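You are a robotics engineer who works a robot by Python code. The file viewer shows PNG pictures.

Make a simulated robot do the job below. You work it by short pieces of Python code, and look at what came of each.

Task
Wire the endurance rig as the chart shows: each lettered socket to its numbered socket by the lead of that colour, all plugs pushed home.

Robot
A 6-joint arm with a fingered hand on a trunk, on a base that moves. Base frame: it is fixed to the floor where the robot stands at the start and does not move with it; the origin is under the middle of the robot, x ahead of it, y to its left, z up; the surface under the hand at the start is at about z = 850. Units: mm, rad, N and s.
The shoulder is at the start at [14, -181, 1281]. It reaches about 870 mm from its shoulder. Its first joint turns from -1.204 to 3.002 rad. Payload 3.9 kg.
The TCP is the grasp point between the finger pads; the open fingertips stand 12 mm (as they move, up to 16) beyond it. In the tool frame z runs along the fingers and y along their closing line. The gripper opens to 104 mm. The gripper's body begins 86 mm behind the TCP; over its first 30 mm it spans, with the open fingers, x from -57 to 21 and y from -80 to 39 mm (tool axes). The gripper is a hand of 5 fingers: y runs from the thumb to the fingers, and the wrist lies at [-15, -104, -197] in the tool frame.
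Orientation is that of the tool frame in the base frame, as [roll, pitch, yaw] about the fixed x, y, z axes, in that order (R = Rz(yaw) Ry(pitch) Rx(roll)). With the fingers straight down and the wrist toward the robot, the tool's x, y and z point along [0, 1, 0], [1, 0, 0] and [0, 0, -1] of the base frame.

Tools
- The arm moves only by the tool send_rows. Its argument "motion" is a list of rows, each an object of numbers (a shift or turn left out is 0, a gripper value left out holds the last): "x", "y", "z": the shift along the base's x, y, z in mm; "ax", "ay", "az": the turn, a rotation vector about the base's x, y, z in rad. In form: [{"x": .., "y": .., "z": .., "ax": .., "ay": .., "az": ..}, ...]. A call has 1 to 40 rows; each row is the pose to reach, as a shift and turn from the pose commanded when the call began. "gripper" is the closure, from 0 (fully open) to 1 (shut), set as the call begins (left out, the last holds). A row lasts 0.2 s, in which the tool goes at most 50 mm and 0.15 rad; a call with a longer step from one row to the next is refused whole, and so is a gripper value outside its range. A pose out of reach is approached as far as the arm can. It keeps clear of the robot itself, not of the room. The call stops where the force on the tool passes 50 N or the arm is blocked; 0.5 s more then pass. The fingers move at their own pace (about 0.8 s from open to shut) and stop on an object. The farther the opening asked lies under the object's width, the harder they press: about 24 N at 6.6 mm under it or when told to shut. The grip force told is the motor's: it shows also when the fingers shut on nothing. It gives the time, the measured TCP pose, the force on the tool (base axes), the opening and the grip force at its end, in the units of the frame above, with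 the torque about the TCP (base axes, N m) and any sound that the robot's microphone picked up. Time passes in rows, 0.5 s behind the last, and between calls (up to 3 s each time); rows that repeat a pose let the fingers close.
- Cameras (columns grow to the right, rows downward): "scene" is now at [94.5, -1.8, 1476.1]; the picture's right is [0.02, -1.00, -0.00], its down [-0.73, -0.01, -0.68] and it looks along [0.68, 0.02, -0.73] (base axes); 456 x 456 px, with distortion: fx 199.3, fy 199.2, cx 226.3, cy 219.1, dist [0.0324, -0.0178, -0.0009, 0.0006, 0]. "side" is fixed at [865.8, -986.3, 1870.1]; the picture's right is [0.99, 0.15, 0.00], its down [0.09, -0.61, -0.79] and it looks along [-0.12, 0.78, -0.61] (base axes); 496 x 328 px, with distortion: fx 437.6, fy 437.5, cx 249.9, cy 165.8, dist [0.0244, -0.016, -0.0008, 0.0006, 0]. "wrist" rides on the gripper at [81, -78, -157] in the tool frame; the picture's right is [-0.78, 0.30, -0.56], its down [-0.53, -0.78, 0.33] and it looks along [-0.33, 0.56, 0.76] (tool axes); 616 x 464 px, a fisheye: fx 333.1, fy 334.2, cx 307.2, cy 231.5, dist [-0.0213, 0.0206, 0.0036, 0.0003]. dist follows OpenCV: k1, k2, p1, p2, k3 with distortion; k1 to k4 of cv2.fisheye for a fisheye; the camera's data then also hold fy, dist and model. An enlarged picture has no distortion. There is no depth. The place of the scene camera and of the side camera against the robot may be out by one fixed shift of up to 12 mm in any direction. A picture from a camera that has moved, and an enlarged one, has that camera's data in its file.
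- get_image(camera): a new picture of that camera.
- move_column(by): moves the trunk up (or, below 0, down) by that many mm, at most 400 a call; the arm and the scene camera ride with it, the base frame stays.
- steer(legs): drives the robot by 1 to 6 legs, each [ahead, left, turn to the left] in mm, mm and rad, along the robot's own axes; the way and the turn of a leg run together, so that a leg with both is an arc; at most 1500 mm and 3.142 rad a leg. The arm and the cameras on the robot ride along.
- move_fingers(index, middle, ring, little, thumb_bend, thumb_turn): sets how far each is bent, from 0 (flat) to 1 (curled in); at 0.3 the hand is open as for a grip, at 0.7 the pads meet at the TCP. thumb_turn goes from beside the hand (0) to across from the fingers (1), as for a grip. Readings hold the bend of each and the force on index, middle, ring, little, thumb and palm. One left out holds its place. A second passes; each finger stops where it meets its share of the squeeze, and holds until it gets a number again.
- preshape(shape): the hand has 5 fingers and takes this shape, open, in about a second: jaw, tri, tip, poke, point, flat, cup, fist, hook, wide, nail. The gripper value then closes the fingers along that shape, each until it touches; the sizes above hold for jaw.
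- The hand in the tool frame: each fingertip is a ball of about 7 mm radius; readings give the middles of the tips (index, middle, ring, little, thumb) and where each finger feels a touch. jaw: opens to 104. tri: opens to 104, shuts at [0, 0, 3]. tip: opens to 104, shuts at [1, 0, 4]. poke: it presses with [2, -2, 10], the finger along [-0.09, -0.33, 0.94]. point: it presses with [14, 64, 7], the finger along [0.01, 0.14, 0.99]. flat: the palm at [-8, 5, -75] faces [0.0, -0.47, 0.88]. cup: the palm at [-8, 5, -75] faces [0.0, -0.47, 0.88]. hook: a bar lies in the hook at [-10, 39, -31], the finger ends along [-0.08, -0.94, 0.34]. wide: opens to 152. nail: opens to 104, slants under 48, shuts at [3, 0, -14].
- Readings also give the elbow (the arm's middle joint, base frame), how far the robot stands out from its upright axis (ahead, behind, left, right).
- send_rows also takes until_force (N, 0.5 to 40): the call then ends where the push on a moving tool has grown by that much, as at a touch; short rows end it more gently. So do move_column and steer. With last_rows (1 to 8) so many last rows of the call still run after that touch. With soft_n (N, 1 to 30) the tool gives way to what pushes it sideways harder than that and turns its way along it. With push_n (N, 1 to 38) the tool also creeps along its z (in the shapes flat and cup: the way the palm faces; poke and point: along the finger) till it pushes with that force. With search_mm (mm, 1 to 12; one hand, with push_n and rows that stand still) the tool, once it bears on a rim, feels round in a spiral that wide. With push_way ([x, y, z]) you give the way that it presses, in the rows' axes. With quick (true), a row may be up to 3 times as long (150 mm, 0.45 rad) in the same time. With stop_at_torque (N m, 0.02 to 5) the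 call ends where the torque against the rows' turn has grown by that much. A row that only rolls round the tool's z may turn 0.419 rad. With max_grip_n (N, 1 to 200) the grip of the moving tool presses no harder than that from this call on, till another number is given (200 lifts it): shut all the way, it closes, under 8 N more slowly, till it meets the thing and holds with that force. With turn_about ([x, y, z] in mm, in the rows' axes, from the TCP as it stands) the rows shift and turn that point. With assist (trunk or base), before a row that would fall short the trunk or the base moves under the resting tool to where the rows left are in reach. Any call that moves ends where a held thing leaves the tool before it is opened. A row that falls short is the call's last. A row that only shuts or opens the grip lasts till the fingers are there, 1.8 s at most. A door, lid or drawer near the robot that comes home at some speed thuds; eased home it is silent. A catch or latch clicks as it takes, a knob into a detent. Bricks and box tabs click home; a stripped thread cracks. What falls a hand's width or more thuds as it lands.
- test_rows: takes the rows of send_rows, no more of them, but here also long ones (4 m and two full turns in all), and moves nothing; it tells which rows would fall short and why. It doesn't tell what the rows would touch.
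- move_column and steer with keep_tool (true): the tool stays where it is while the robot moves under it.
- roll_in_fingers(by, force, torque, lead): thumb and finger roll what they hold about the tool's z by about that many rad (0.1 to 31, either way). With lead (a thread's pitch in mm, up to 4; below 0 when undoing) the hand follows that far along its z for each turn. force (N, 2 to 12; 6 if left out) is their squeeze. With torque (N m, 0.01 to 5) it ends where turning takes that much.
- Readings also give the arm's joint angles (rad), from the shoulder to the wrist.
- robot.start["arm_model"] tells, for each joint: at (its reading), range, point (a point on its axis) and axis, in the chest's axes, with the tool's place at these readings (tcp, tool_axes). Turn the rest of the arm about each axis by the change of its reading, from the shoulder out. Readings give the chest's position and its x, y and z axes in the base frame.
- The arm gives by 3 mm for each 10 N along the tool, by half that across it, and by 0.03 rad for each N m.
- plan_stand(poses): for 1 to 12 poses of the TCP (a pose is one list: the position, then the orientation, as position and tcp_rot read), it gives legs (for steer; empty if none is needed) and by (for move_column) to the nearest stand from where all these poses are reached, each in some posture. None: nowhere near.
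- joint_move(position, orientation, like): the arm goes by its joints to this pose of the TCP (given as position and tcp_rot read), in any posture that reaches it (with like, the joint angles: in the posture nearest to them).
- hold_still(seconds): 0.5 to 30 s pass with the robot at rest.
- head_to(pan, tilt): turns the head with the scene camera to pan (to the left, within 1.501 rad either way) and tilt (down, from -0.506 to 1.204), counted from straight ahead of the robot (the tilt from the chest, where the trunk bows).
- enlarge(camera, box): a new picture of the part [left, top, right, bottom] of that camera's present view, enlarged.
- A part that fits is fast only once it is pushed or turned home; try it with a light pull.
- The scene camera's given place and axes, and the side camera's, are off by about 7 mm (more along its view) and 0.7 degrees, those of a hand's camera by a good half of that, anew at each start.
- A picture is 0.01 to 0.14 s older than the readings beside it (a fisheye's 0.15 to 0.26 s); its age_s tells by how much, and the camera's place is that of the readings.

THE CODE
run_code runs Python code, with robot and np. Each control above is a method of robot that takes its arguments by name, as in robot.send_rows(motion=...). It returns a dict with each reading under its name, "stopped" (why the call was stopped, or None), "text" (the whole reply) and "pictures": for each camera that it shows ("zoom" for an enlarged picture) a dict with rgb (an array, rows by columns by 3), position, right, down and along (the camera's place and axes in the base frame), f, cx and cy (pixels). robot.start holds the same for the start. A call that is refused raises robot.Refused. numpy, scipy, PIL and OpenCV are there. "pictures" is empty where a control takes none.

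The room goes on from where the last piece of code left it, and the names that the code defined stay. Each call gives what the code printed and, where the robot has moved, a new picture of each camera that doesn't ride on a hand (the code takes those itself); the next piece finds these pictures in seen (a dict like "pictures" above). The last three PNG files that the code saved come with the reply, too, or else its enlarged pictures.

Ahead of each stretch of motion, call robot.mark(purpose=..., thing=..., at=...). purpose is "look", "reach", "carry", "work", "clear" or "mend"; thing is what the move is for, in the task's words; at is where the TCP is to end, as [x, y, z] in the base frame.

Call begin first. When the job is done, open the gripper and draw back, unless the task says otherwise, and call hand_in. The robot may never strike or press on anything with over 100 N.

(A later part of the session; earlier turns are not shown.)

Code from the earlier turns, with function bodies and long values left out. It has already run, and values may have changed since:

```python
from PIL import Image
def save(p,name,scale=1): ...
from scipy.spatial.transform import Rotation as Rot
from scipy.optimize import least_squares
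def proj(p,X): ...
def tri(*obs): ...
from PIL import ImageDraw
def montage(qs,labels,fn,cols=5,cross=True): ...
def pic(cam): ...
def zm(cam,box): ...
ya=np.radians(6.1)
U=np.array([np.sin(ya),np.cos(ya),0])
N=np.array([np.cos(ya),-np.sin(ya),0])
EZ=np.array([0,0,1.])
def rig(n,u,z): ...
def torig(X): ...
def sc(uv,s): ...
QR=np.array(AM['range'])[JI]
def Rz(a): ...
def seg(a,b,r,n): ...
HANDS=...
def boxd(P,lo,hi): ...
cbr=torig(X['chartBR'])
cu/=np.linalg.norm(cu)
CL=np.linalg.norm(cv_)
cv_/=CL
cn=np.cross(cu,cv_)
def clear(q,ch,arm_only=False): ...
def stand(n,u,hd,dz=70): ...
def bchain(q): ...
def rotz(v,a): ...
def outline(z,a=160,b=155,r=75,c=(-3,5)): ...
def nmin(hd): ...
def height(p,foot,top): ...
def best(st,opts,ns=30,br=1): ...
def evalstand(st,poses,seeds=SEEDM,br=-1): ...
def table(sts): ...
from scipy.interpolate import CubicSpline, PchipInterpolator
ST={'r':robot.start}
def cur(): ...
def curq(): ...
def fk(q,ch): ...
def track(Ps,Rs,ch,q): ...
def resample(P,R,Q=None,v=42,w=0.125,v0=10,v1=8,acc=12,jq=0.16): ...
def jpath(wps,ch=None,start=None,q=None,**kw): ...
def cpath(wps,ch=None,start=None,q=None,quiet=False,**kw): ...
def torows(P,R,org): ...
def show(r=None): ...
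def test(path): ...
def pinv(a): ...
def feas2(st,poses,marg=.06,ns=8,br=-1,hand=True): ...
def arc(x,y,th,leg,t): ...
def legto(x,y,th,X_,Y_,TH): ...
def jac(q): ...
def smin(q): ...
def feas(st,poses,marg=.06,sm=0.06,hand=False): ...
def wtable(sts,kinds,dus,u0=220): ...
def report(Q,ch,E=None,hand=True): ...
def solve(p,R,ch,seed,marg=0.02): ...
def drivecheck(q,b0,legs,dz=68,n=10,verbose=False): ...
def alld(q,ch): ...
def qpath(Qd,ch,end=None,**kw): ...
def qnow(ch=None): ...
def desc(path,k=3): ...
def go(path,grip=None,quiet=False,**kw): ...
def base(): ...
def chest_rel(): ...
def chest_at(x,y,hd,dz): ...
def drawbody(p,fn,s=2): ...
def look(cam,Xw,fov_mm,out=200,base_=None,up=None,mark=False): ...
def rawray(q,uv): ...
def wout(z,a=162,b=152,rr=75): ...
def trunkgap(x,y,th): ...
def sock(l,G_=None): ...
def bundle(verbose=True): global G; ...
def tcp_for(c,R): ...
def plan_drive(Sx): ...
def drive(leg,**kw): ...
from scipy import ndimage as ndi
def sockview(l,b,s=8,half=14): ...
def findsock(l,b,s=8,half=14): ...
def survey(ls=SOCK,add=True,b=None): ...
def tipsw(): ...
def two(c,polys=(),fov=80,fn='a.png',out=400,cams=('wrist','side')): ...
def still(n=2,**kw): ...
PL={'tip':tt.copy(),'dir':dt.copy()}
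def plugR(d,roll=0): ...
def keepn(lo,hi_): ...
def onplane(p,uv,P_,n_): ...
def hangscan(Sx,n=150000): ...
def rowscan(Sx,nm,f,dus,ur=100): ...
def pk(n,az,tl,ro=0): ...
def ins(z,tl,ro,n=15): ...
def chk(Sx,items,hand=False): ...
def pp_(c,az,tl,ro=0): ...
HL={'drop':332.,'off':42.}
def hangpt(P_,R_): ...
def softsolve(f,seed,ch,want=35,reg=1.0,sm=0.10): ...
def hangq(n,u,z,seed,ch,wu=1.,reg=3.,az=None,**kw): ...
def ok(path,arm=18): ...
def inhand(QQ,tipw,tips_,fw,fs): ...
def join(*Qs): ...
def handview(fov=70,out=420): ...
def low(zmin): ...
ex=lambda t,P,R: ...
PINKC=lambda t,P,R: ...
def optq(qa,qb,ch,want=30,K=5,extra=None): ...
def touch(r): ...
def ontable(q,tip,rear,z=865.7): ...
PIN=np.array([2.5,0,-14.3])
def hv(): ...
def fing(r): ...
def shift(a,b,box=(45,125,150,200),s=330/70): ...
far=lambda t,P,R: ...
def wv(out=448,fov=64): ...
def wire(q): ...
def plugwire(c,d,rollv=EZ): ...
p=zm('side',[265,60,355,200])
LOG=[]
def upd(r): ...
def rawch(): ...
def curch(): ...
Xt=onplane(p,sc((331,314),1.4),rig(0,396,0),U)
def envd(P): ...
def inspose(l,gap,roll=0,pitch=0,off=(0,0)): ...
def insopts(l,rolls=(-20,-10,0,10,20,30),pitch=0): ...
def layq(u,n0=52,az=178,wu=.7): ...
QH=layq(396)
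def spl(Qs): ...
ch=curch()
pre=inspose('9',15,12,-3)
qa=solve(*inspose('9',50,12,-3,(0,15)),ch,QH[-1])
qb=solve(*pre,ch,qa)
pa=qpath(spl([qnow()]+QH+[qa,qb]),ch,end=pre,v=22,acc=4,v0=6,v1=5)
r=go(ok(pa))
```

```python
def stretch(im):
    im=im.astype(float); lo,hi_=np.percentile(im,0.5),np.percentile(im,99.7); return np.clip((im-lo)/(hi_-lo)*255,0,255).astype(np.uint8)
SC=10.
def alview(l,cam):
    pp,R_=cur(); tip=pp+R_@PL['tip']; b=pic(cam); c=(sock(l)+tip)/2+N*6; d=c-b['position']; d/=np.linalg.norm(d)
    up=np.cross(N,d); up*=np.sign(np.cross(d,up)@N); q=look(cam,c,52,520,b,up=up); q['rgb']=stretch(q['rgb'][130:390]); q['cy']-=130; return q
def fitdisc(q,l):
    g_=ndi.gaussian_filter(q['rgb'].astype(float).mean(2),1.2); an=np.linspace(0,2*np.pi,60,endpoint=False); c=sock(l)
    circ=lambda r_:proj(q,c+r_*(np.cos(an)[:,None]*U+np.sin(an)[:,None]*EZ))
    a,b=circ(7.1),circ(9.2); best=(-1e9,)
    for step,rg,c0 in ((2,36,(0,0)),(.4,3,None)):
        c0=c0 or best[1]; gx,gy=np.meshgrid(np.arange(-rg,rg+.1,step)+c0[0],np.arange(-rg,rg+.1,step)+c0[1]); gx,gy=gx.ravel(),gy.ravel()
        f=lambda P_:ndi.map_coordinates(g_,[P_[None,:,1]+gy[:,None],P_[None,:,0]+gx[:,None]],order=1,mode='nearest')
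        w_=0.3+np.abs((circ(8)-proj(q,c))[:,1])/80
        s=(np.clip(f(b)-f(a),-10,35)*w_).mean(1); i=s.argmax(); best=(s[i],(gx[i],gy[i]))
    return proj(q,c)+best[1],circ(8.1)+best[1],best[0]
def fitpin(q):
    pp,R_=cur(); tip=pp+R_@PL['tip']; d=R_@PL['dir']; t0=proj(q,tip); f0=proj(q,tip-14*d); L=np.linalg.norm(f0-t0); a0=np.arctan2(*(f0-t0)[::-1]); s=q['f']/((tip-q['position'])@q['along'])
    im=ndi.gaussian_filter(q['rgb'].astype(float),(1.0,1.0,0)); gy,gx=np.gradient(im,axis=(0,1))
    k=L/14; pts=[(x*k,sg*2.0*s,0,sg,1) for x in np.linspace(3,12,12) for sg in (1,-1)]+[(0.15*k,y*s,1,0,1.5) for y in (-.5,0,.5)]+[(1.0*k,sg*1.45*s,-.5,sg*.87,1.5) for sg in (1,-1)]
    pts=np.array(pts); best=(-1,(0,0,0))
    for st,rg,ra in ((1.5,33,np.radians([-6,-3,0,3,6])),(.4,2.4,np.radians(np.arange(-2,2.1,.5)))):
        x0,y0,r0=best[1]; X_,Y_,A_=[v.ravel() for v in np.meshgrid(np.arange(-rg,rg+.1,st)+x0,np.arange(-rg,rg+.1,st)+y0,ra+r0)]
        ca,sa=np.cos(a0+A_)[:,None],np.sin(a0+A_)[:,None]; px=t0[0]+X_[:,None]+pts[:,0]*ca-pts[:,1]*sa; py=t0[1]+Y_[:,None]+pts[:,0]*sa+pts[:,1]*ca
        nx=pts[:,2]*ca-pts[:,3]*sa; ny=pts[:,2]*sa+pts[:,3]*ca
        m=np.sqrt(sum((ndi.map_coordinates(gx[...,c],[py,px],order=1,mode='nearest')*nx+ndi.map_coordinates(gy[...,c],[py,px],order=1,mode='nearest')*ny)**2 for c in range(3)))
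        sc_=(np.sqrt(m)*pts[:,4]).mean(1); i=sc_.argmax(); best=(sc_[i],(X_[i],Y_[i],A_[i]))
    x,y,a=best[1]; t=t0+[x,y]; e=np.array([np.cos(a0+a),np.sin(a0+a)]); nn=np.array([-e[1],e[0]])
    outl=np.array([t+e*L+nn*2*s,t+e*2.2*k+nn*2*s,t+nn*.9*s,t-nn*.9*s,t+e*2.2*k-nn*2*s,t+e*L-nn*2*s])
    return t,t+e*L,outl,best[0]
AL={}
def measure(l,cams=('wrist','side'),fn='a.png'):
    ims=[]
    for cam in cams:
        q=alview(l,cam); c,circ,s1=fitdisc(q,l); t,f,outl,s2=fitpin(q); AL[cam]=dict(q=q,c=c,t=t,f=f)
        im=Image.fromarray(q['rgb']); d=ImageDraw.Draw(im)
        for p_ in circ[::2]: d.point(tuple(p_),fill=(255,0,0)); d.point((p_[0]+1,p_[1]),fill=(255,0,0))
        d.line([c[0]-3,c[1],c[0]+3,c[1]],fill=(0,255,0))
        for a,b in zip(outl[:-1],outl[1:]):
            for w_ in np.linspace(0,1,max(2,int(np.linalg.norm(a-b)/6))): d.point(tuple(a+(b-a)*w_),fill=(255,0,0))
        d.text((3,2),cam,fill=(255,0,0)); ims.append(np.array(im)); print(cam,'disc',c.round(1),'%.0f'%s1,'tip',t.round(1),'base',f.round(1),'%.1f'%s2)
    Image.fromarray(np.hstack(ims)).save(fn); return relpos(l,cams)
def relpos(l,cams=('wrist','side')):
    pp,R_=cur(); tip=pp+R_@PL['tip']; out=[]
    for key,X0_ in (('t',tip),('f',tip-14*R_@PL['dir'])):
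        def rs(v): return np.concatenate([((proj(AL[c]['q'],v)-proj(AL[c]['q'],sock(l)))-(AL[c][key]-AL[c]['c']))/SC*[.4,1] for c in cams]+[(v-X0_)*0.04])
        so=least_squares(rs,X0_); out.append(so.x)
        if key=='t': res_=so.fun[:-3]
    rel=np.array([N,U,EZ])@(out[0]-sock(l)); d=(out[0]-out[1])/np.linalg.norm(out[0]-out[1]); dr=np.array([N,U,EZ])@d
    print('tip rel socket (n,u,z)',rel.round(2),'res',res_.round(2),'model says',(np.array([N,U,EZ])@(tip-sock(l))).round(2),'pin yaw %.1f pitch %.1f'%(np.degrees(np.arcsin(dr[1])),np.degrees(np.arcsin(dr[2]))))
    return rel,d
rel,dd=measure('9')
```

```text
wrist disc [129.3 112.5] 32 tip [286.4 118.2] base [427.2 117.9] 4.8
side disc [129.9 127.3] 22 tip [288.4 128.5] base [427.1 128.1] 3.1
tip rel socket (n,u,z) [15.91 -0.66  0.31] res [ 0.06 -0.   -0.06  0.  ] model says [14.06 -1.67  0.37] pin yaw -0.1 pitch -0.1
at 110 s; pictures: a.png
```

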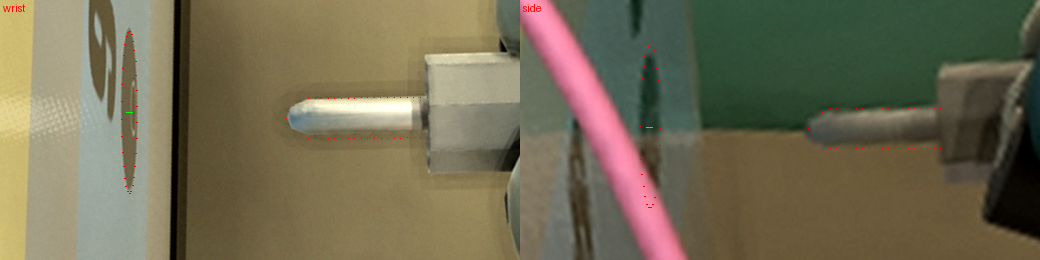

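```python
import inspect
def fitpin(q,rp=1.75):
    pp,R_=cur(); tip=pp+R_@PL['tip']; d=R_@PL['dir']; t0=proj(q,tip); f0=proj(q,tip-14*d); L=np.linalg.norm(f0-t0); a0=np.arctan2(*(f0-t0)[::-1]); s=q['f']/((tip-q['position'])@q['along'])
    im=ndi.gaussian_filter(q['rgb'].astype(float),(1.2,1.2,0)); gy,gx=np.gradient(im,axis=(0,1))
    k=L/14; pts=[(x*k,sg*rp*s,0,sg,1) for x in np.linspace(2.6,12,12) for sg in (1,-1)]+[(0.15*k,y*s,1,0,1.5) for y in (-.5,0,.5)]+[(1.0*k,sg*1.3*s,-.5,sg*.87,1.5) for sg in (1,-1)]
    pts=np.array(pts); best=(-1,(0,0,0))
    for st,rg,ra in ((1.5,33,np.radians([-9,-6,-3,0,3,6,9])),(.4,2.4,np.radians(np.arange(-2,2.1,.5)))):
        x0,y0,r0=best[1]; X_,Y_,A_=[v.ravel() for v in np.meshgrid(np.arange(-rg,rg+.1,st)+x0,np.arange(-rg,rg+.1,st)+y0,ra+r0)]
        ca,sa=np.cos(a0+A_)[:,None],np.sin(a0+A_)[:,None]; px=t0[0]+X_[:,None]+pts[:,0]*ca-pts[:,1]*sa; py=t0[1]+Y_[:,None]+pts[:,0]*sa+pts[:,1]*ca
        nx=pts[:,2]*ca-pts[:,3]*sa; ny=pts[:,2]*sa+pts[:,3]*ca
        m=np.sqrt(sum((ndi.map_coordinates(gx[...,c],[py,px],order=1,mode='nearest')*nx+ndi.map_coordinates(gy[...,c],[py,px],order=1,mode='nearest')*ny)**2 for c in range(3)))
        sc_=(np.sqrt(m)*pts[:,4]).mean(1); i=sc_.argmax(); best=(sc_[i],(X_[i],Y_[i],A_[i]))
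    x,y,a=best[1]; t=t0+[x,y]; e=np.array([np.cos(a0+a),np.sin(a0+a)]); nn=np.array([-e[1],e[0]])
    outl=np.array([t+e*L+nn*rp*s,t+e*2.2*k+nn*rp*s,t+nn*.8*s,t-nn*.8*s,t+e*2.2*k-nn*rp*s,t+e*L-nn*rp*s])
    return t,t+e*L,outl,best[0]
rel,dd=measure('9')
def nudge(dn,du,dz,n=3,**kw):
    d=N*dn+U*du+EZ*dz; fr=np.sin(np.linspace(0,np.pi/2,n+1)[1:]) if n>1 else [1]
    r=upd(robot.send_rows(motion=[dict(x=float(d[0]*f),y=float(d[1]*f),z=float(d[2]*f)) for f in fr],**kw)); show(r); return r
robot.mark(purpose='work',thing='white plug into socket 9',at=(cur()[0]-N*30).round(0).tolist())
r=nudge(3-rel[0],-rel[1],-rel[2],3)
rel,dd=measure('9'); save(zm('side',[265,110,355,200]),'b.png',1.2)
```

```text
wrist disc [129.3 112.5] 32 tip [286.1 117.1] base [426.8 113.1] 4.9
side disc [129.9 127.7] 22 tip [285.8 129.5] base [424.4 124.3] 3.7
tip rel socket (n,u,z) [15.75 -0.51  0.14] res [ 0.01  0.   -0.01 -0.  ] model says [14.06 -1.67  0.37] pin yaw -1.2 pitch -1.7
t=110.7 rig [ 28.9 420.5 910. ] F(n,u,z) [-0.2  0.4 -1.2] w 5.4 g 7.2 q [-0.33  1.23  1.64  1.59 -0.85 -0.1 ] stop: None
wrist disc [163.8 117.6] 19 tip [214.6 122.1] base [355.1 118. ] 5.3
side disc [188.8 131. ] 19 tip [220.8 136.3] base [359.2 131.1] 3.4
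tip rel socket (n,u,z) [ 4.17 -0.41 -0.33] res [-0.37  0.03  0.36 -0.02] model says [ 2.18 -0.52  0.67] pin yaw -1.2 pitch -1.9
at 111 s; pictures: scene, side, a.png, b.png
```

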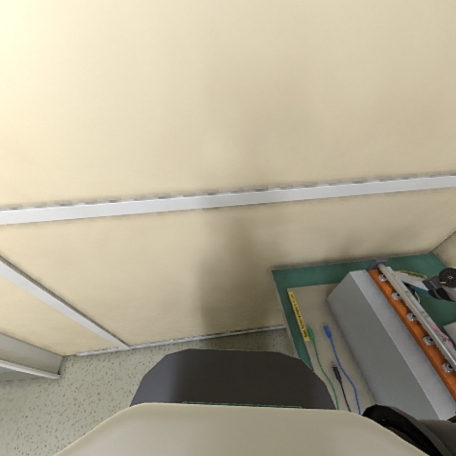

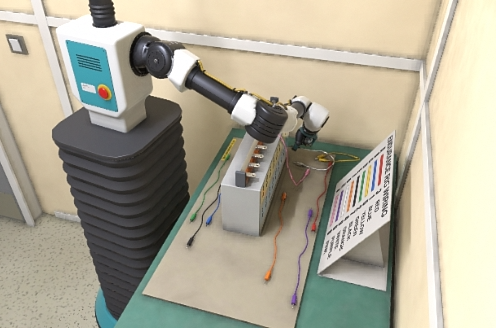

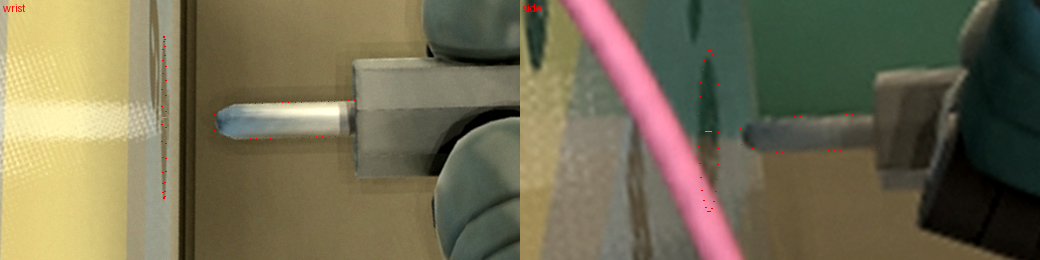

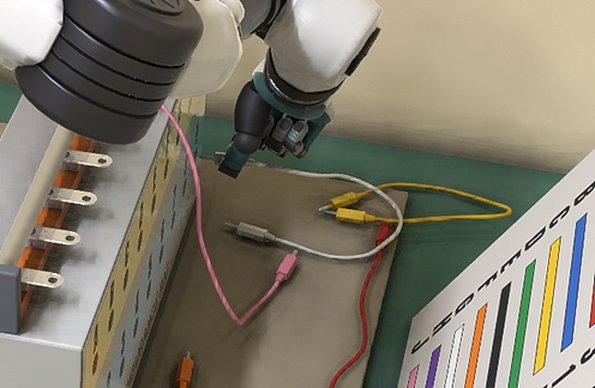

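```python
def push(dist,du=0,dz=0,step=3,**kw):
    n=int(np.ceil(dist/step)); rows=[]
    for i in range(1,n+1):
        d=-N*dist*i/n+U*du+EZ*dz; rows.append(dict(x=float(d[0]),y=float(d[1]),z=float(d[2])))
    r=upd(robot.send_rows(motion=rows,**kw)); show(r); fing(r); return r
r=push(21,0.35,0.25,until_force=6); print(r['torque'])
def sideview(l,fn='a.png',fov=70):
    qs=[]
    for cam in ('wrist','side'):
        b=pic(cam); c=sock(l)+N*16; d=c-b['position']; d/=np.linalg.norm(d); up=np.cross(N,d); up*=np.sign(np.cross(d,up)@N)
        q=look(cam,c,fov,490,b,up=up); q['rgb']=stretch(q['rgb'][105:385]); q['cy']-=105; qs.append(q)
    Image.fromarray(np.hstack([q['rgb'] for q in qs])).save(fn); return qs
sideview('9');
```

```text
t=112.5 rig [ 16.  421.4 910.1] F(n,u,z) [ 3.2 -1.9 -1. ] w 4.4 g 15.6 q [-0.36  1.24  1.69  1.57 -0.82 -0.05] stop: stopped in row 7: the force on the tool changed by as much as was asked; the commanded pose now lies on the row's line, as far along as the tool got
  tips [2.6, 9.4, -12.3] [1.6, -12.4, -14.5] f 14.0 14.2 ['touch: [[2.3, 3.9, -10.5], -, -, -, [3.4, -7.4, -11.4]]']
[0.02, 0.04, 0.01]
at 113 s; pictures: scene, side, a.png
```

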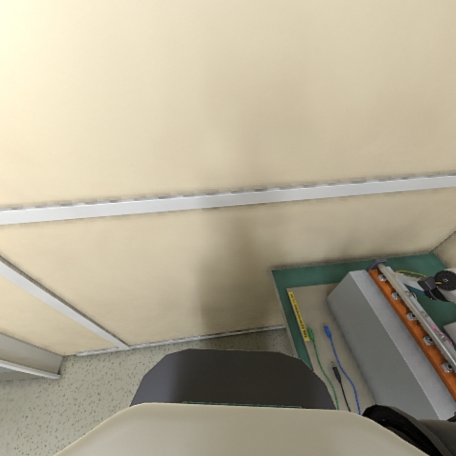

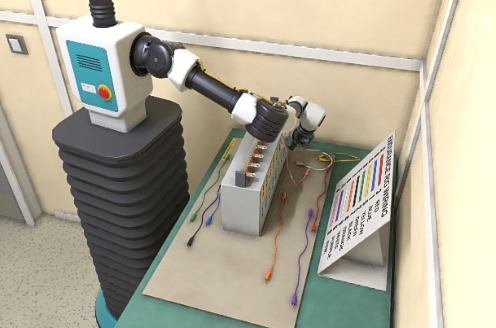

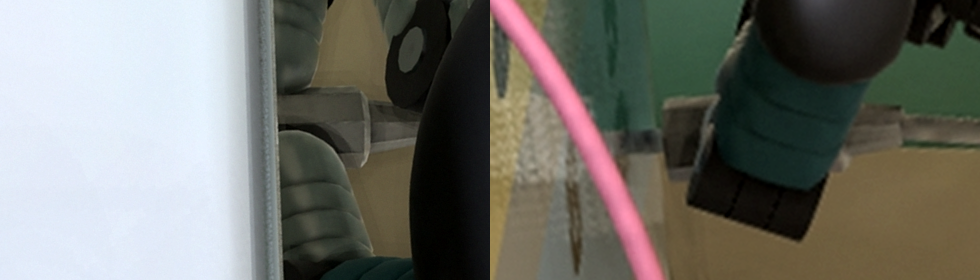

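```python
r=push(10,-0.3,0,step=2,until_force=14); print(r['torque']); sideview('9');
```

```text
t=113.8 rig [ 13.8 420.3 910.5] F(n,u,z) [12.7 -1.7 -1.6] w 4.4 g 16.0 q [-0.39  1.25  1.72  1.55 -0.79 -0.01] stop: None
  tips [2.6, 9.4, -12.3] [-0.1, -12.0, -15.1] f 14.6 14.9 ['touch: [[2.2, 4.2, -9.8], -, -, -, [2.5, -6.6, -11.1]]']
[0.04, 0.15, 0.0]
at 114 s; pictures: scene, side, a.png
```

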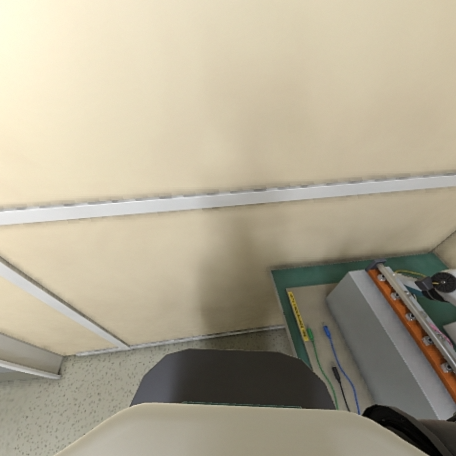

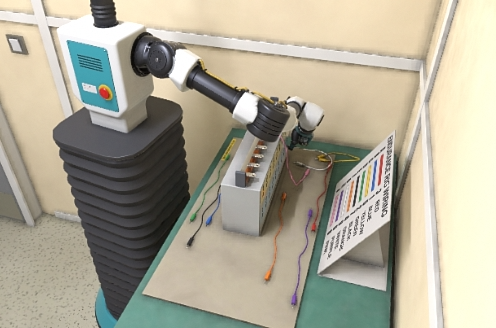

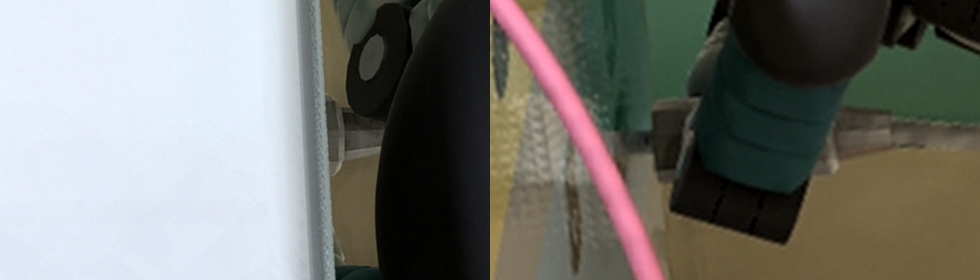

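```python
def gapview(l,fn='b.png',fov=40,out=600,cam='side'):
    b=pic(cam); c=sock(l)+N*8; d=c-b['position']; d/=np.linalg.norm(d); up=np.cross(N,d); up*=np.sign(np.cross(d,up)@N)
    q=look(cam,c,fov,out,b,up=up); k=out//5; q['rgb']=stretch(q['rgb'][k:out-k]); q['cy']-=k
    an=np.linspace(0,2*np.pi,30); im=Image.fromarray(q['rgb']); dr=ImageDraw.Draw(im)
    for p_ in proj(q,sock(l)+8.1*(np.cos(an)[:,None]*U+np.sin(an)[:,None]*EZ)): dr.point(tuple(p_),fill=(255,0,0))
    if fn: im.save(fn)
    return np.array(im)
g0=gapview('9',None)
r=push(8,-0.3,-0.3,step=2,until_force=9,max_grip_n=200); print(r['torque']); g1=gapview('9',None)
Image.fromarray(np.vstack([g0,g1])).save('a.png')
```

```text
t=115.2 rig [  6.4 421.9 909. ] F(n,u,z) [17.3 -2.9 -2.8] w 4.0 g 24.3 q [-0.41  1.26  1.75  1.52 -0.77  0.02] stop: None
  tips [2.6, 9.4, -12.3] [-0.3, -11.4, -16.1] f 20.5 21.6 ['touch: [[0.8, 4.3, -8.9], -, -, -, [0.2, -6.3, -10.8]]', 'heard: snap']
[0.04, 0.2, -0.08]
at 115 s; pictures: scene, side, a.png
```

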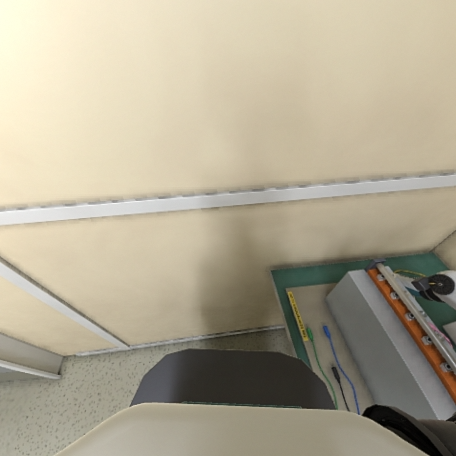

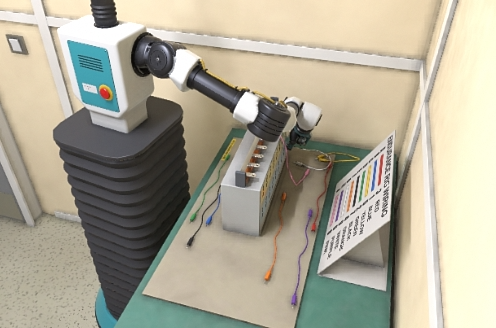

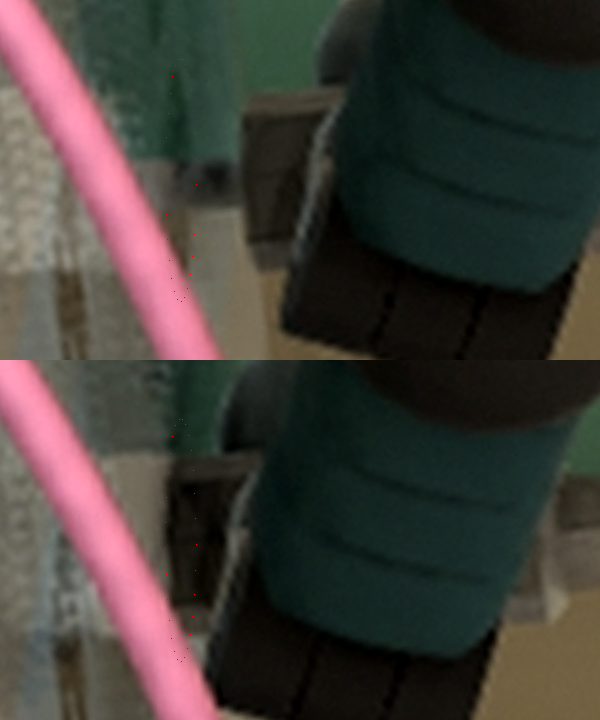

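```python
r=nudge(11,0.3,0.5,3); fing(r)
if np.array(r['wrist_force'])@N>-2: r=nudge(min(5,(np.array(r['wrist_force'])@N+3)*0.6),0,0,2); fing(r)
gapview('9','a.png');
```

```text
t=116.0 rig [  6.6 420.2 909.1] F(n,u,z) [-0.4 -2.  -4.9] w 2.8 g 23.6 q [-0.39  1.25  1.72  1.55 -0.79 -0.02] stop: None
  tips [4.6, 8.1, -12.3] [0.4, -12.0, -15.5] f 22.0 20.5 ['touch: [[3.6, 3.6, -9.1], -, -, -, [0.7, -6.9, -10.7]]']
t=116.6 rig [  9.2 420.  909.3] F(n,u,z) [-3.3 -1.1 -4.1] w 2.2 g 24.1 q [-0.38  1.25  1.72  1.56 -0.79 -0.02] stop: None
  tips [4.6, 8.1, -12.3] [0.4, -12.0, -15.5] f 21.7 20.6 ['touch: [[3.9, 4.6, -9.2], -, -, -, [1.8, -7.4, -10.2]]']
at 117 s; pictures: scene, side, a.png
```

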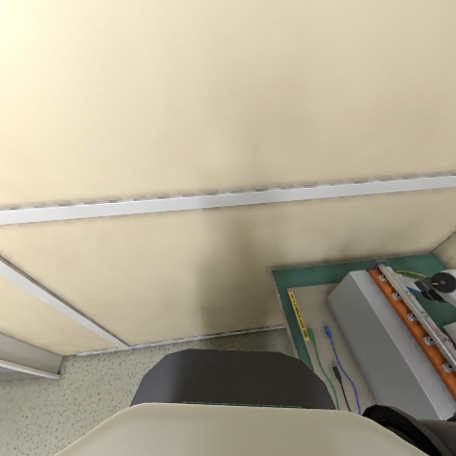

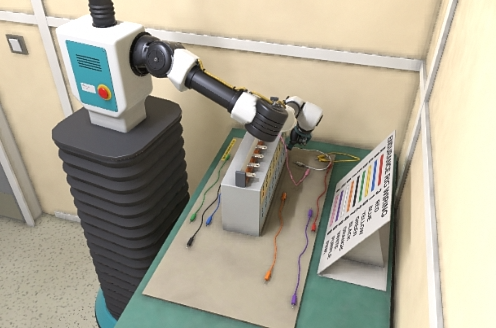

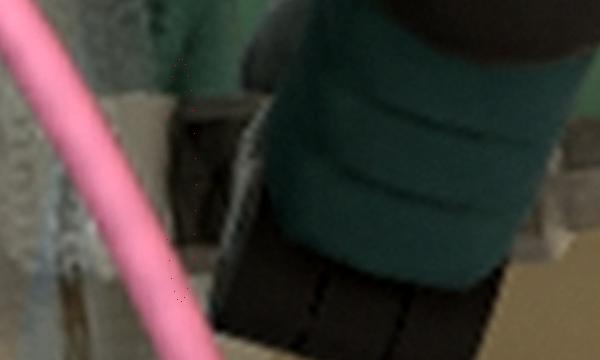

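```python
def release(rise=32,out=30,grip=0.79):
    pp,R_=cur(); up=-R_[:,2]; up=up-N*(up@N); up/=np.linalg.norm(up)
    P_=[pp,pp,pp,pp+up*5+N*1,pp+up*15+N*7,pp+up*rise*.8+N*out*.65,pp+up*rise+N*out]
    Q,E=track(P_,[R_]*len(P_),curch(),curq()); report(Q,curch(),E)
    return (np.array(P_),np.array([R_]*len(P_)),Q)
pa=release(); 
robot.mark(purpose='clear',thing='white plug in socket 9',at=pa[0][-1].round(0).tolist())
r=go(ok(pa),grip=0.79,max_grip_n=200); fing(r); sideview('9');
CREL=chest_rel(); off=curch()[0]-rawch()[0]; CREL=(CREL[0]+Rz(-base()[2])@off*0,CREL[1]); print(CREL[0])
for Sx in ((-502,60,80,68),(-502,30,80,68),(-502,0,80,68),(-503,-30,80,68),(-505,120,70,68),(-505,90,70,68)):
    print(Sx); chk(Sx,[('top',[pp_(rig(-13,297,z),168,26,ro) for z,ro in ((1057,0),(1085,0),(1057,5))])])
```

```text
rows 7 arm 26 rig@0 | hand 5 bar@0 | marg 0.76 j0@4 | smin 0.12@6 | dq 0.06 | err 0.000 | q [-0.35  1.35  1.65  1.72 -0.82 -0.11]
t=119.8 rig [ 40.2 427.3 943.5] F(n,u,z) [ 0.5  0.1 -0.3] w 22.8 g 0.0 q [-0.35  1.35  1.65  1.72 -0.82 -0.1 ] stop: None
  tips [1.8, 18.0, -13.3] [1.7, -19.3, -15.5] f 0.0 0.0 []
[ -31.28  -11.82 1278.78]
(-502, 60, 80, 68)
top         .    |    .    |    .   
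(-502, 30, 80, 68)
top         .    |    .    |    .   
(-502, 0, 80, 68)
top         .    |    .    |    .   
(-503, -30, 80, 68)
top         .    |    .    |    .   
(-505, 120, 70, 68)
top         .    |    .    |    .   
(-505, 90, 70, 68)
top         .    |    .    |    .
at 120 s; pictures: scene, side, a.png
```

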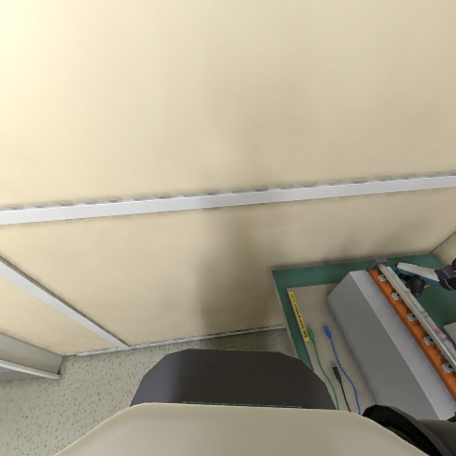

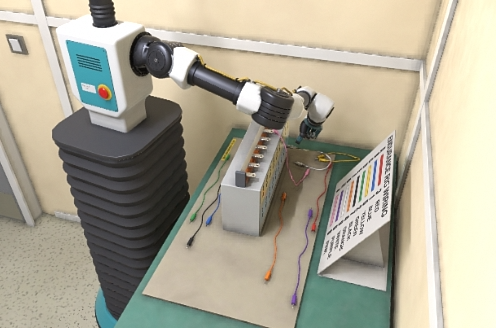

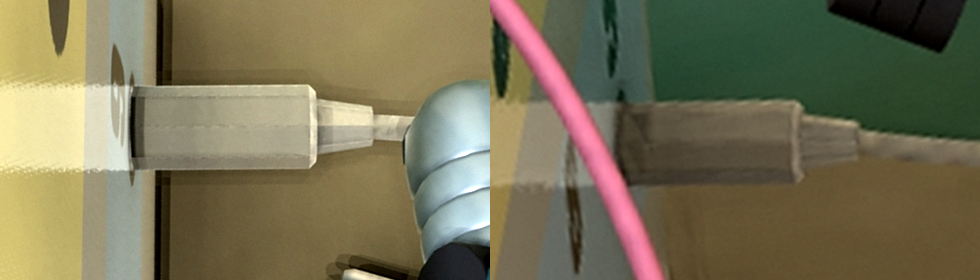

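```python
CREL=(np.array([-31.4,-10.0,1279.5]),CREL[1])
def cell(Sx,ps,hand=False):
    c,q=feas(Sx,ps,sm=0.0,hand=hand); 
    if c.min()==-99: return '     .  '
    return '%3d/%.2f'%(min(c.min(),99),smin(q).min())
us=np.arange(-120,201,40); print(' '*10,' '.join('%8d'%u for u in us))
for n,hd in ((-502,80),(-560,80),(-620,80),(-510,70),(-560,70),(-620,70),(-540,60),(-600,60)):
    print('%-10s'%str((n,hd)),' '.join(cell((n,u,hd,68),[pp_(rig(-13,297,z),168,26,0) for z in (1057,1080)]) for u in us))
    print('%-10s'%'   8:',' '.join(max((cell((n,u,hd,68),[pp_(rig(g_,372,920),180,27,ro) for g_ in (14,42)]) for ro in (-10,0,10)),key=lambda s:-99 if s.strip()=='.' else min(int(s[:3]),float(s[4:])*300)) for u in us))
```

```text
-120      -80      -40        0       40       80      120      160      200
(-502, 80)  27/0.27  64/0.15      .        .        .        .        .        .        .  
   8:           .   -33/0.08 -32/0.18 -32/0.21 -15/0.24  14/0.23  44/0.17  44/0.11      .  
(-560, 80)  30/0.26  63/0.18      .        .        .        .        .        .        .  
   8:           .        .        .        .   -17/0.13   2/0.17  21/0.18  44/0.17  44/0.11
(-620, 80)  43/0.22  53/0.21  64/0.13      .        .        .        .        .        .  
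   8:           .        .        .        .        .        .        .        .    19/0.07
(-510, 70)  -8/0.39  -8/0.36   6/0.29  48/0.19      .        .        .        .        .  
   8:           .        .        .   -34/0.07 -46/0.22 -40/0.25 -28/0.26  -7/0.25  25/0.21
(-560, 70)  12/0.32   7/0.33  15/0.30  41/0.23  64/0.09      .        .        .        .  
   8:           .        .        .        .        .   -30/0.08 -32/0.18 -16/0.20   0/0.20
(-620, 70)  56/0.18  37/0.24  31/0.26  39/0.24  64/0.19  64/0.06      .        .        .  
   8:           .        .        .        .        .        .        .        .        .  
(-540, 60)  21/0.32   4/0.37  -6/0.39  -9/0.37   0/0.32  24/0.25  64/0.13      .        .  
   8:           .        .        .        .        .   -42/0.06 -44/0.15 -49/0.21 -45/0.23
(-600, 60)  64/0.11  45/0.23  28/0.29  19/0.32  17/0.31  26/0.28  50/0.22  64/0.12      .  
   8:           .        .        .        .        .        .        .        .        .
at 120 s; pictures: none, as the robot has not moved
```

```python
Sx=(-570,125,60); chx=stand(*Sx,68); ch=curch()
pre=pp_(rig(-2,294,1090),168,28,0); qpre=solve(*pre,chx,curq()); print(qpre,smin(qpre),clear(qpre,chx))
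tg=rig(Sx[0],Sx[1],0); b=base(); leg=legto(*b,tg[0],tg[1],np.radians(Sx[2])-ya)
for (n,u,z,ro) in ((40,450,1130,15),(40,470,1130,15),(40,490,1130,5),(50,470,1140,10)):
    q=solve(*pp_(rig(n,u,z),172,28,ro),ch,curq())
    print((n,u,z,ro),None if q is None else (q,smin(q),clear(q,ch),drivecheck(q,b,[leg]),torig(fk(q,chx)[0][0])))
```

```text
[ 0.11  1.22  1.72  1.78 -1.15 -0.09] [0.18] (46, 'bar', 5)
(40, 450, 1130, 15) None
(40, 470, 1130, 15) None
(40, 490, 1130, 5) None
(50, 470, 1140, 10) None
at 120 s; pictures: none, as the robot has not moved
```

```python
def travelq(qgoal,leg,seed,want=35,b=None,w0=.35,qstart=None,extra=None):
    b=b or base(); chs=[chest_at(*arc(*b,leg,t),68) for t in np.linspace(0,1,7)]; qs=curq() if qstart is None else qstart
    def rs(Qb):
        o=[(Qb-qgoal)*30,(Qb-qs)*30*w0]; m=np.minimum(Qb-QR[:,0],QR[:,1]-Qb)
        for c in chs:
            d,P_,R_,det=alld(Qb,c); o.append(np.maximum(want-d.min(1),0)[:,None]*1.5)
            if extra: o.append(extra(torig(P_),R_))
        return np.c_[np.hstack(o),np.maximum(.10-m,0)*400,np.maximum(.10-smin(Qb),0)*1500]
    def J(q): r_=rs(np.vstack([q,q+1e-5*np.eye(6)])); return ((r_[1:]-r_[0])/1e-5).T
    q=least_squares(lambda q:rs(q[None])[0],seed,jac=J,max_nfev=100).x
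    print('travel q',q.round(2),'from',torig(fk(q,chs[0])[0][0]).round(0),'to',torig(fk(q,chs[-1])[0][0]).round(0),drivecheck(q,b,[leg]),smin(q).round(2)); return q
qt=travelq(qpre,leg,qpre,extra=lambda P,R:(np.maximum(np.minimum(75-P[:,0],1120-P[:,2]),0))[:,None])
```

```text
travel q [ 0.12  1.38  1.72  1.79 -1.19 -0.09] from [  13.  504. 1120.] to [  29.  264. 1120.] ((40, 'wall', 5, np.float64(0.0)), 14, 153) [0.1]
at 120 s; pictures: none, as the robot has not moved
```

```python
robot.mark(purpose='mend',thing='pink lead on the rig top',at=rig(-15,299,1045).round(0).tolist())
def moveq(q,grip=None,extra=None,want=30,**kw):
    ch=curch(); return go(ok(qpath(optq(qnow(),q,ch,want=want,extra=extra),ch,**kw)),grip=grip)
def moveto(p,grip=None,extra=None,want=30,seed=None,**kw):
    ch=curch(); q=solve(*p,ch,curq() if seed is None else seed)
    if q is None: raise RuntimeError('no IK')
    return go(ok(qpath(optq(qnow(),q,ch,want=want,extra=extra),ch,end=p,**kw)),grip=grip)
r=moveq(qt)
r=drive(plan_drive(Sx))
if not r['stopped']:
    r=moveto(pre,grip=0.76)
    QQ=two(rig(-20,300,1062),[],100,'a.png',500)
```

```text
rows 9 arm 62 rig@0 | hand 38 rig@0 | marg 0.79 j2@8 | smin 0.10@8 | dq 0.09 | err 0.000 | q [ 0.12  1.38  1.72  1.79 -1.19 -0.09]
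t=122.0 rig [  14.3  504.6 1117.7] F(n,u,z) [-0.1 -0.7 -0.4] w 22.8 g 0.0 q [ 0.13  1.37  1.72  1.78 -1.2  -0.09] stop: None
leg [-62.765, 50.697, -0.353] gaps [14, 24, 35, 46, 53, 59, 67] ((40, 'wall', 5, np.float64(0.0)), 14, 153)
t=124.2 rig [  31.8  263.3 1116.8] F(n,u,z) [-0.3  0.4  1. ] w 22.8 g 0.0 q [ 0.13  1.38  1.72  1.78 -1.2  -0.09] stop: None
stand [-565.  126.] 59.8 gap [ 62. 195.]
rows 5 arm 90 bar@4 | hand 46 bar@4 | marg 0.78 j2@4 | smin 0.11@0 | dq 0.04 | err 0.000 | q [ 0.1   1.23  1.73  1.79 -1.14 -0.08]
t=125.5 rig [  -5.7  293.8 1076.6] F(n,u,z) [-0.1 -0.2  0.2] w 24.3 g 0.1 q [ 0.09  1.24  1.74  1.79 -1.13 -0.08] stop: None
at 126 s; pictures: scene, side, a.png
```

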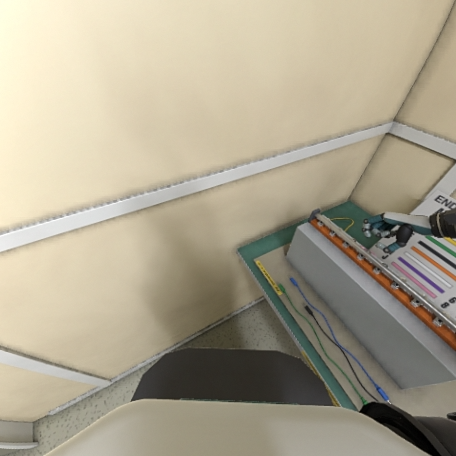

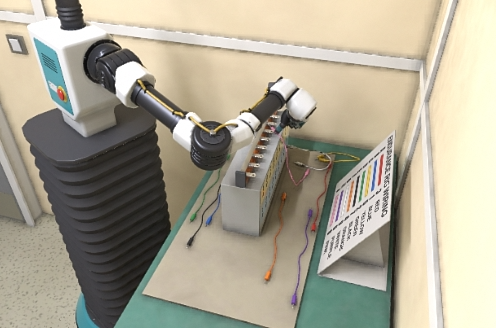

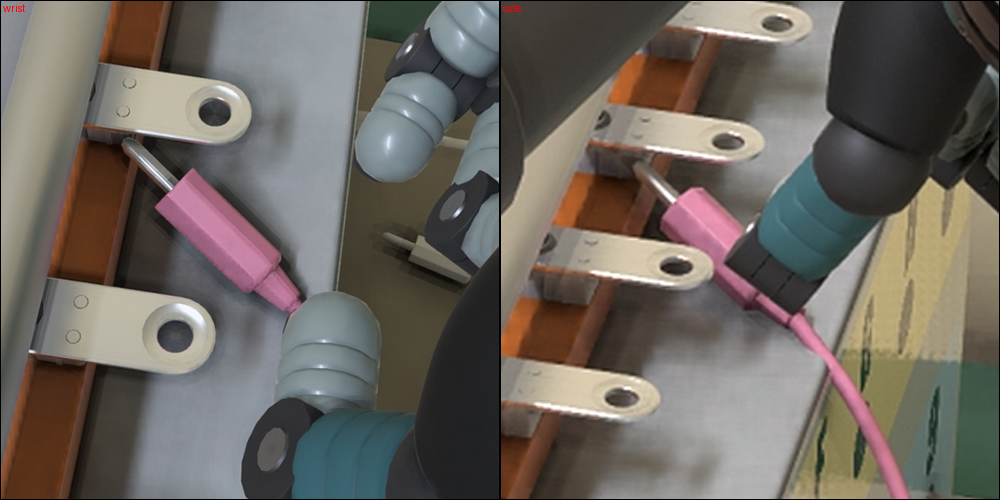

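```python
A_,e1=tri((QQ[0],(124,140)),(QQ[1],(136,163))); B_,e2=tri((QQ[0],(298,308)),(QQ[1],(294,322)))
d=(A_-B_)/np.linalg.norm(A_-B_); print(torig(A_),e1,torig(B_),e2,np.linalg.norm(A_-B_),'az',np.degrees(np.arctan2(d@U,d@N)),'el',np.degrees(np.arcsin(d[2])))
for s in (14,27,33,40): print(s,torig(A_-d*s))
print('tabs',torig(tri((QQ[0],(213,112)),(QQ[1],(227,142)))[0]),torig(tri((QQ[0],(173,336)),(QQ[1],(177,266)))[0]))
pp,R_=cur()
for nm,a,b in (('thumb IP cap',(272,449),None),('index DIP cap',(407,54),None)): pass
Ti=tri((QQ[0],(390,148)),(QQ[1],(262,215)))
def finger_model(opening):
    h_=opening/2+6.5
    th=seg([2,-h_-1,-14.5],[2,-h_-23,-15],8,5)+[(np.array([2,-h_-23,-15.]),10)]+seg([2,-h_-23,-15],[0,-h_-30,-45],9.5,5)
    ix=seg([3,h_,-13.5],[3,h_+17,-19],7,4)+seg([3,h_+17,-19],[4,h_+28,-40],8,4)
    return np.array([a for a,_ in th+ix]),np.array([r_ for _,r_ in th+ix])
FP,FR=finger_model(24); 
for q in QQ:
    im=Image.fromarray(q['clean']); dr=ImageDraw.Draw(im)
    for X_,rr in zip(pp+FP@R_.T,FR):
        uv=proj(q,X_); k_=rr*q['f']/((X_-q['position'])@q['along']); dr.ellipse([uv[0]-k_,uv[1]-k_,uv[0]+k_,uv[1]+k_],outline=(255,0,0))
    q['rgb']=np.array(im.resize((400,400)))
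montage(QQ,['',''],'a.png',2)
def tabclear(p,opening):
    FP,FR=finger_model(opening); Q=torig(p[0]+FP@p[1].T)
    return round(min((boxd(Q,[-60,u-7,1069],[-22.5,u+7,1074])-FR).min() for u in (276,324)),1),round((boxd(Q,[-76,0,1040],[-44,456,1063])-FR).min(),1)
for s in (31,34,37,44):
    c=A_-d*s; c[2]=1058
    print(s,[(az,tabclear(pp_(c,az,28),20),tabclear(pp_(c+EZ*14+N*7,az,28),20)) for az in (140,150,160,170)])
```

```text
[ -48.12  317.9  1066.89] [0.5, 0.5] [  -8.76  293.36 1051.04] [0.4, 0.4] 49.023217818438404 az 148.0515937811697 el 18.870528325208312
14 [ -36.88  310.89 1062.36]
27 [ -26.44  304.39 1058.16]
33 [ -21.62  301.38 1056.22]
40 [ -16.    297.88 1053.95]
tabs [ -31.11  325.68 1070.03] [ -30.85  276.91 1070.81]
31 [(140, (np.float64(-5.1), np.float64(-14.0)), (np.float64(-11.6), np.float64(-0.2))), (150, (np.float64(-3.2), np.float64(-8.3)), (np.float64(-9.8), np.float64(2.8))), (160, (np.float64(-1.3), np.float64(-2.0)), (np.float64(-9.8), np.float64(7.7))), (170, (np.float64(-0.4), np.float64(4.7)), (np.float64(-6.9), np.float64(13.6)))]
34 [(140, (np.float64(-4.4), np.float64(-11.6)), (np.float64(-11.1), np.float64(0.8))), (150, (np.float64(-2.0), np.float64(-5.9)), (np.float64(-9.9), np.float64(4.5))), (160, (np.float64(-0.0), np.float64(0.4)), (np.float64(-8.5), np.float64(9.8))), (170, (np.float64(1.0), np.float64(7.1)), (np.float64(-4.1), np.float64(15.8)))]
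37 [(140, (np.float64(-3.5), np.float64(-9.2)), (np.float64(-9.8), np.float64(2.2))), (150, (np.float64(-0.7), np.float64(-3.5)), (np.float64(-9.8), np.float64(6.4))), (160, (np.float64(1.4), np.float64(2.8)), (np.float64(-6.2), np.float64(11.9))), (170, (np.float64(2.5), np.float64(9.5)), (np.float64(-1.3), np.float64(18.1)))]
44 [(140, (np.float64(-0.7), np.float64(-3.6)), (np.float64(-9.1), np.float64(6.4))), (150, (np.float64(2.5), np.float64(2.1)), (np.float64(-5.1), np.float64(11.3))), (160, (np.float64(2.9), np.float64(8.4)), (np.float64(-0.4), np.float64(17.1))), (170, (np.float64(4.2), np.float64(15.1)), (np.float64(4.5), np.float64(23.5)))]
at 126 s; pictures: a.png
```

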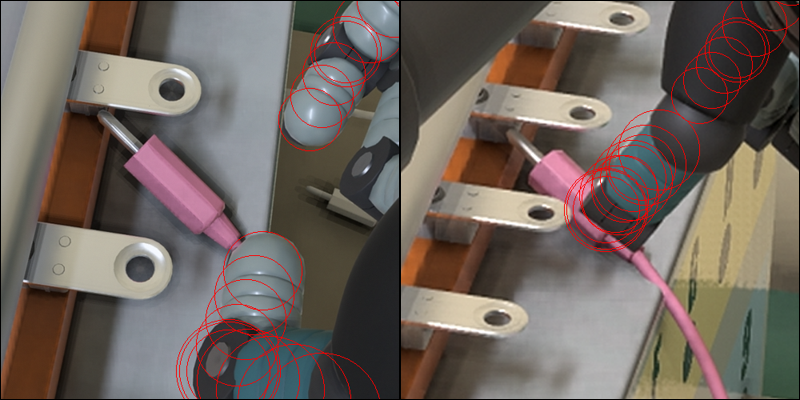

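```python
c0=rig(-5,292,1060); c1=rig(-18.5,299.5,1058.5)
p0=pp_(c0,167,28); p1=pp_(c1,167,28); print(tabclear(p0,23),tabclear(p1,23))
r=go(ok(cpath([(p0[0]+EZ*5,p0[1]),(p0[0]-EZ*5,p0[1])],v=8,v0=5,v1=2,acc=1)),until_force=2.5); fing(r); print(torig(tipsw()[[0,4]]))
pp,R_=cur(); dlt=(p1[0]-pp)*[1,1,0]+EZ*0.7
r=go(cpath([(pp+dlt,R_)],v=4,v0=3,v1=2,quiet=True),until_force=2.5); fing(r); print(torig(tipsw()[[0,4]]))
QQ=two(rig(-22,302,1058),[],80,'a.png',440)
```

```text
(np.float64(7.5), np.float64(20.5)) (np.float64(2.3), np.float64(7.0))
rows 9 arm 69 bar@8 | hand 21 bar@8 | marg 0.77 j2@2 | smin 0.17@0 | dq 0.02 | err 0.000 | q [ 0.04  1.18  1.72  1.74 -1.09 -0.1 ]
t=128.0 rig [  -8.8  294.1 1044.4] F(n,u,z) [-0.3  0.8  0.5] w 24.8 g 0.1 q [ 0.05  1.18  1.72  1.74 -1.1  -0.11] stop: stopped in row 8: the force on the tool changed by as much as was asked; the commanded pose now lies on the row's line, as far along as the tool got
  tips [2.2, 20.7, -13.8] [2.7, -19.4, -14.9] f 0.0 0.0 []
[[   0.16  313.24 1057.75]
 [  -8.59  274.1  1058.69]]
t=129.1 rig [ -24.3  300.3 1044.9] F(n,u,z) [-0.1  0.3 -0.3] w 24.8 g 0.1 q [ 0.03  1.18  1.78  1.72 -1.07 -0.06] stop: None
  tips [2.2, 20.7, -13.8] [3.2, -20.7, -14.2] f 0.0 0.0 []
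[[ -15.29  319.43 1058.25]
 [ -25.07  279.19 1058.8 ]]
at 129 s; pictures: scene, side, a.png
```

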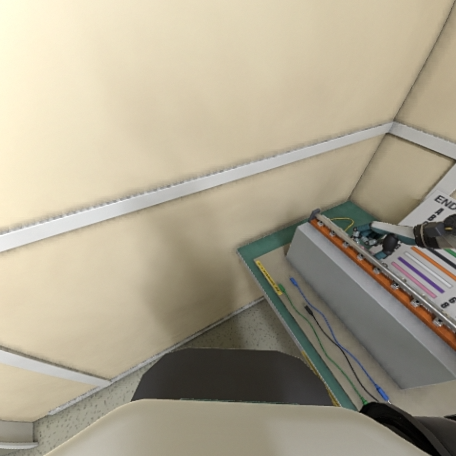

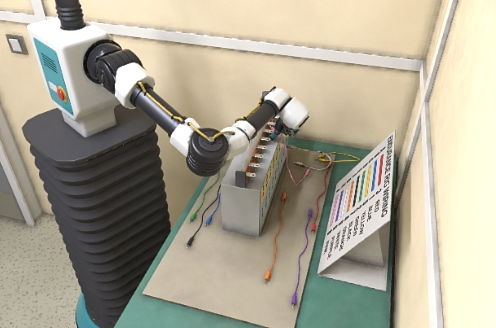

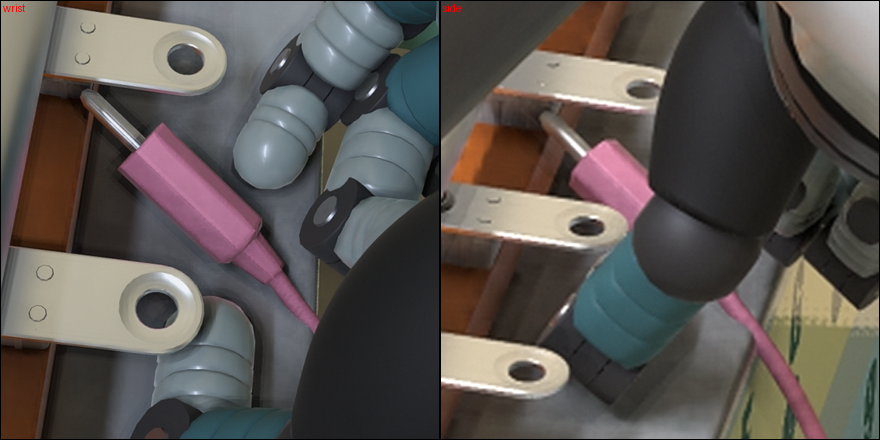

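```python
r=still(4,gripper=1.0,max_grip_n=5); fing(r)
Q1=two(rig(-22,302,1058),[],80,'a.png',330)
pp,R_=cur(); c=pp+R_@PIN; R2=Rot.from_rotvec([0,0,np.radians(9)]).as_matrix()@R_
r=go(cpath([(tcp_for(c+N*12+EZ*.3,R2),R2)],v=4,v0=3,v1=2,quiet=True),until_force=4); fing(r)
Q2=two(rig(-15,302,1058),[],80,'a.png',330); montage(Q1+Q2,['']*4,'a.png',2)
```

```text
t=131.1 rig [ -24.5  300.1 1044.9] F(n,u,z) [-0.8 -0.4  0.4] w 6.1 g 5.1 q [ 0.02  1.19  1.78  1.72 -1.06 -0.06] stop: None
  tips [4.3, 9.1, -13.0] [2.5, -13.0, -15.0] f 4.4 4.2 ['touch: [[4.7, 3.7, -13.0], -, -, -, [2.0, -7.9, -12.4]]']
t=132.7 rig [ -14.2  298.5 1043.7] F(n,u,z) [0.4 0.3 1.4] w 6.2 g 5.5 q [ 0.22  1.04  1.62  1.7  -1.34 -0.24] stop: None
  tips [4.3, 9.1, -13.0] [2.7, -13.2, -15.2] f 4.8 4.5 ['touch: [[4.2, 4.0, -12.1], -, -, -, [1.7, -8.0, -12.8]]']
at 133 s; pictures: scene, side, a.png
```

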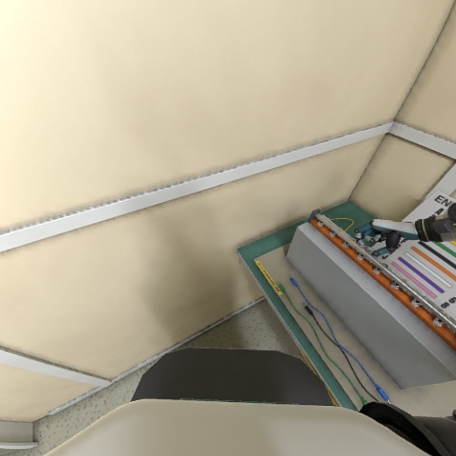

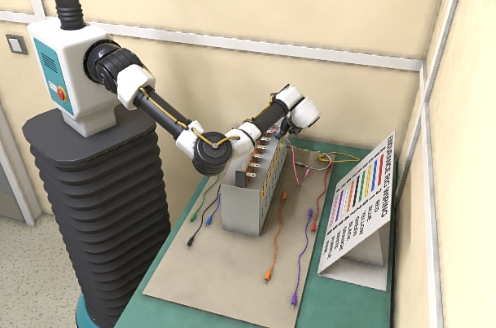

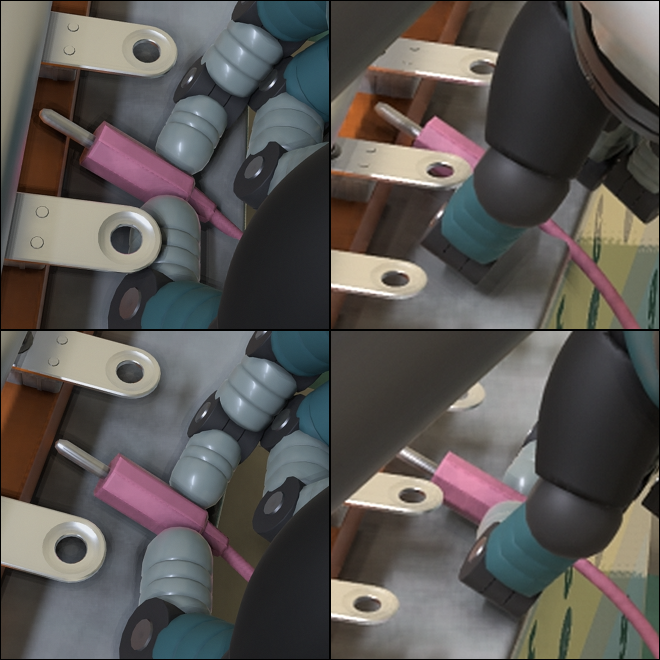

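```python
pp,R_=cur(); c=pp+R_@PIN; R2=Rot.from_rotvec([0,0,np.radians(-3)]).as_matrix()@R_; p1=(tcp_for(c+pinv(168)*7.5,R2),R2); print(tabclear(p1,18))
pa=cpath([p1],v=4,v0=3,v1=2,quiet=True); pa=(np.r_[pa[0][:1],pa[0]],np.r_[pa[1][:1],pa[1]])
r=go(pa,grip=0.83); 
Q1=[look('wrist',rig(-15,302,1058),80,330)]
r=still(4,gripper=1.0,max_grip_n=6,push_n=3,push_way=[0,0,-1]); fing(r)
pp,R_=cur(); QQ=two(pp+R_@(PIN+[8,0,4.]),[],64,'b.png',448); save(Q1[0],'a.png')
```

```text
(np.float64(2.8), np.float64(13.0))
t=134.6 rig [ -20.1  300.3 1044. ] F(n,u,z) [0.1 0.2 0.2] w 17.3 g 0.1 q [ 0.15  1.09  1.68  1.71 -1.25 -0.18] stop: None
t=136.9 rig [ -20.2  300.  1042.9] F(n,u,z) [ 0.4 -2.   3.2] w 8.6 g 5.9 q [ 0.15  1.08  1.68  1.7  -1.26 -0.18] stop: None
  tips [4.8, 9.1, -13.5] [3.0, -12.6, -15.6] f 5.0 8.2 ['touch: [[3.8, 5.9, -14.1], -, -, -, [1.1, -10.1, -12.7]]']
at 137 s; pictures: scene, side, b.png, a.png
```

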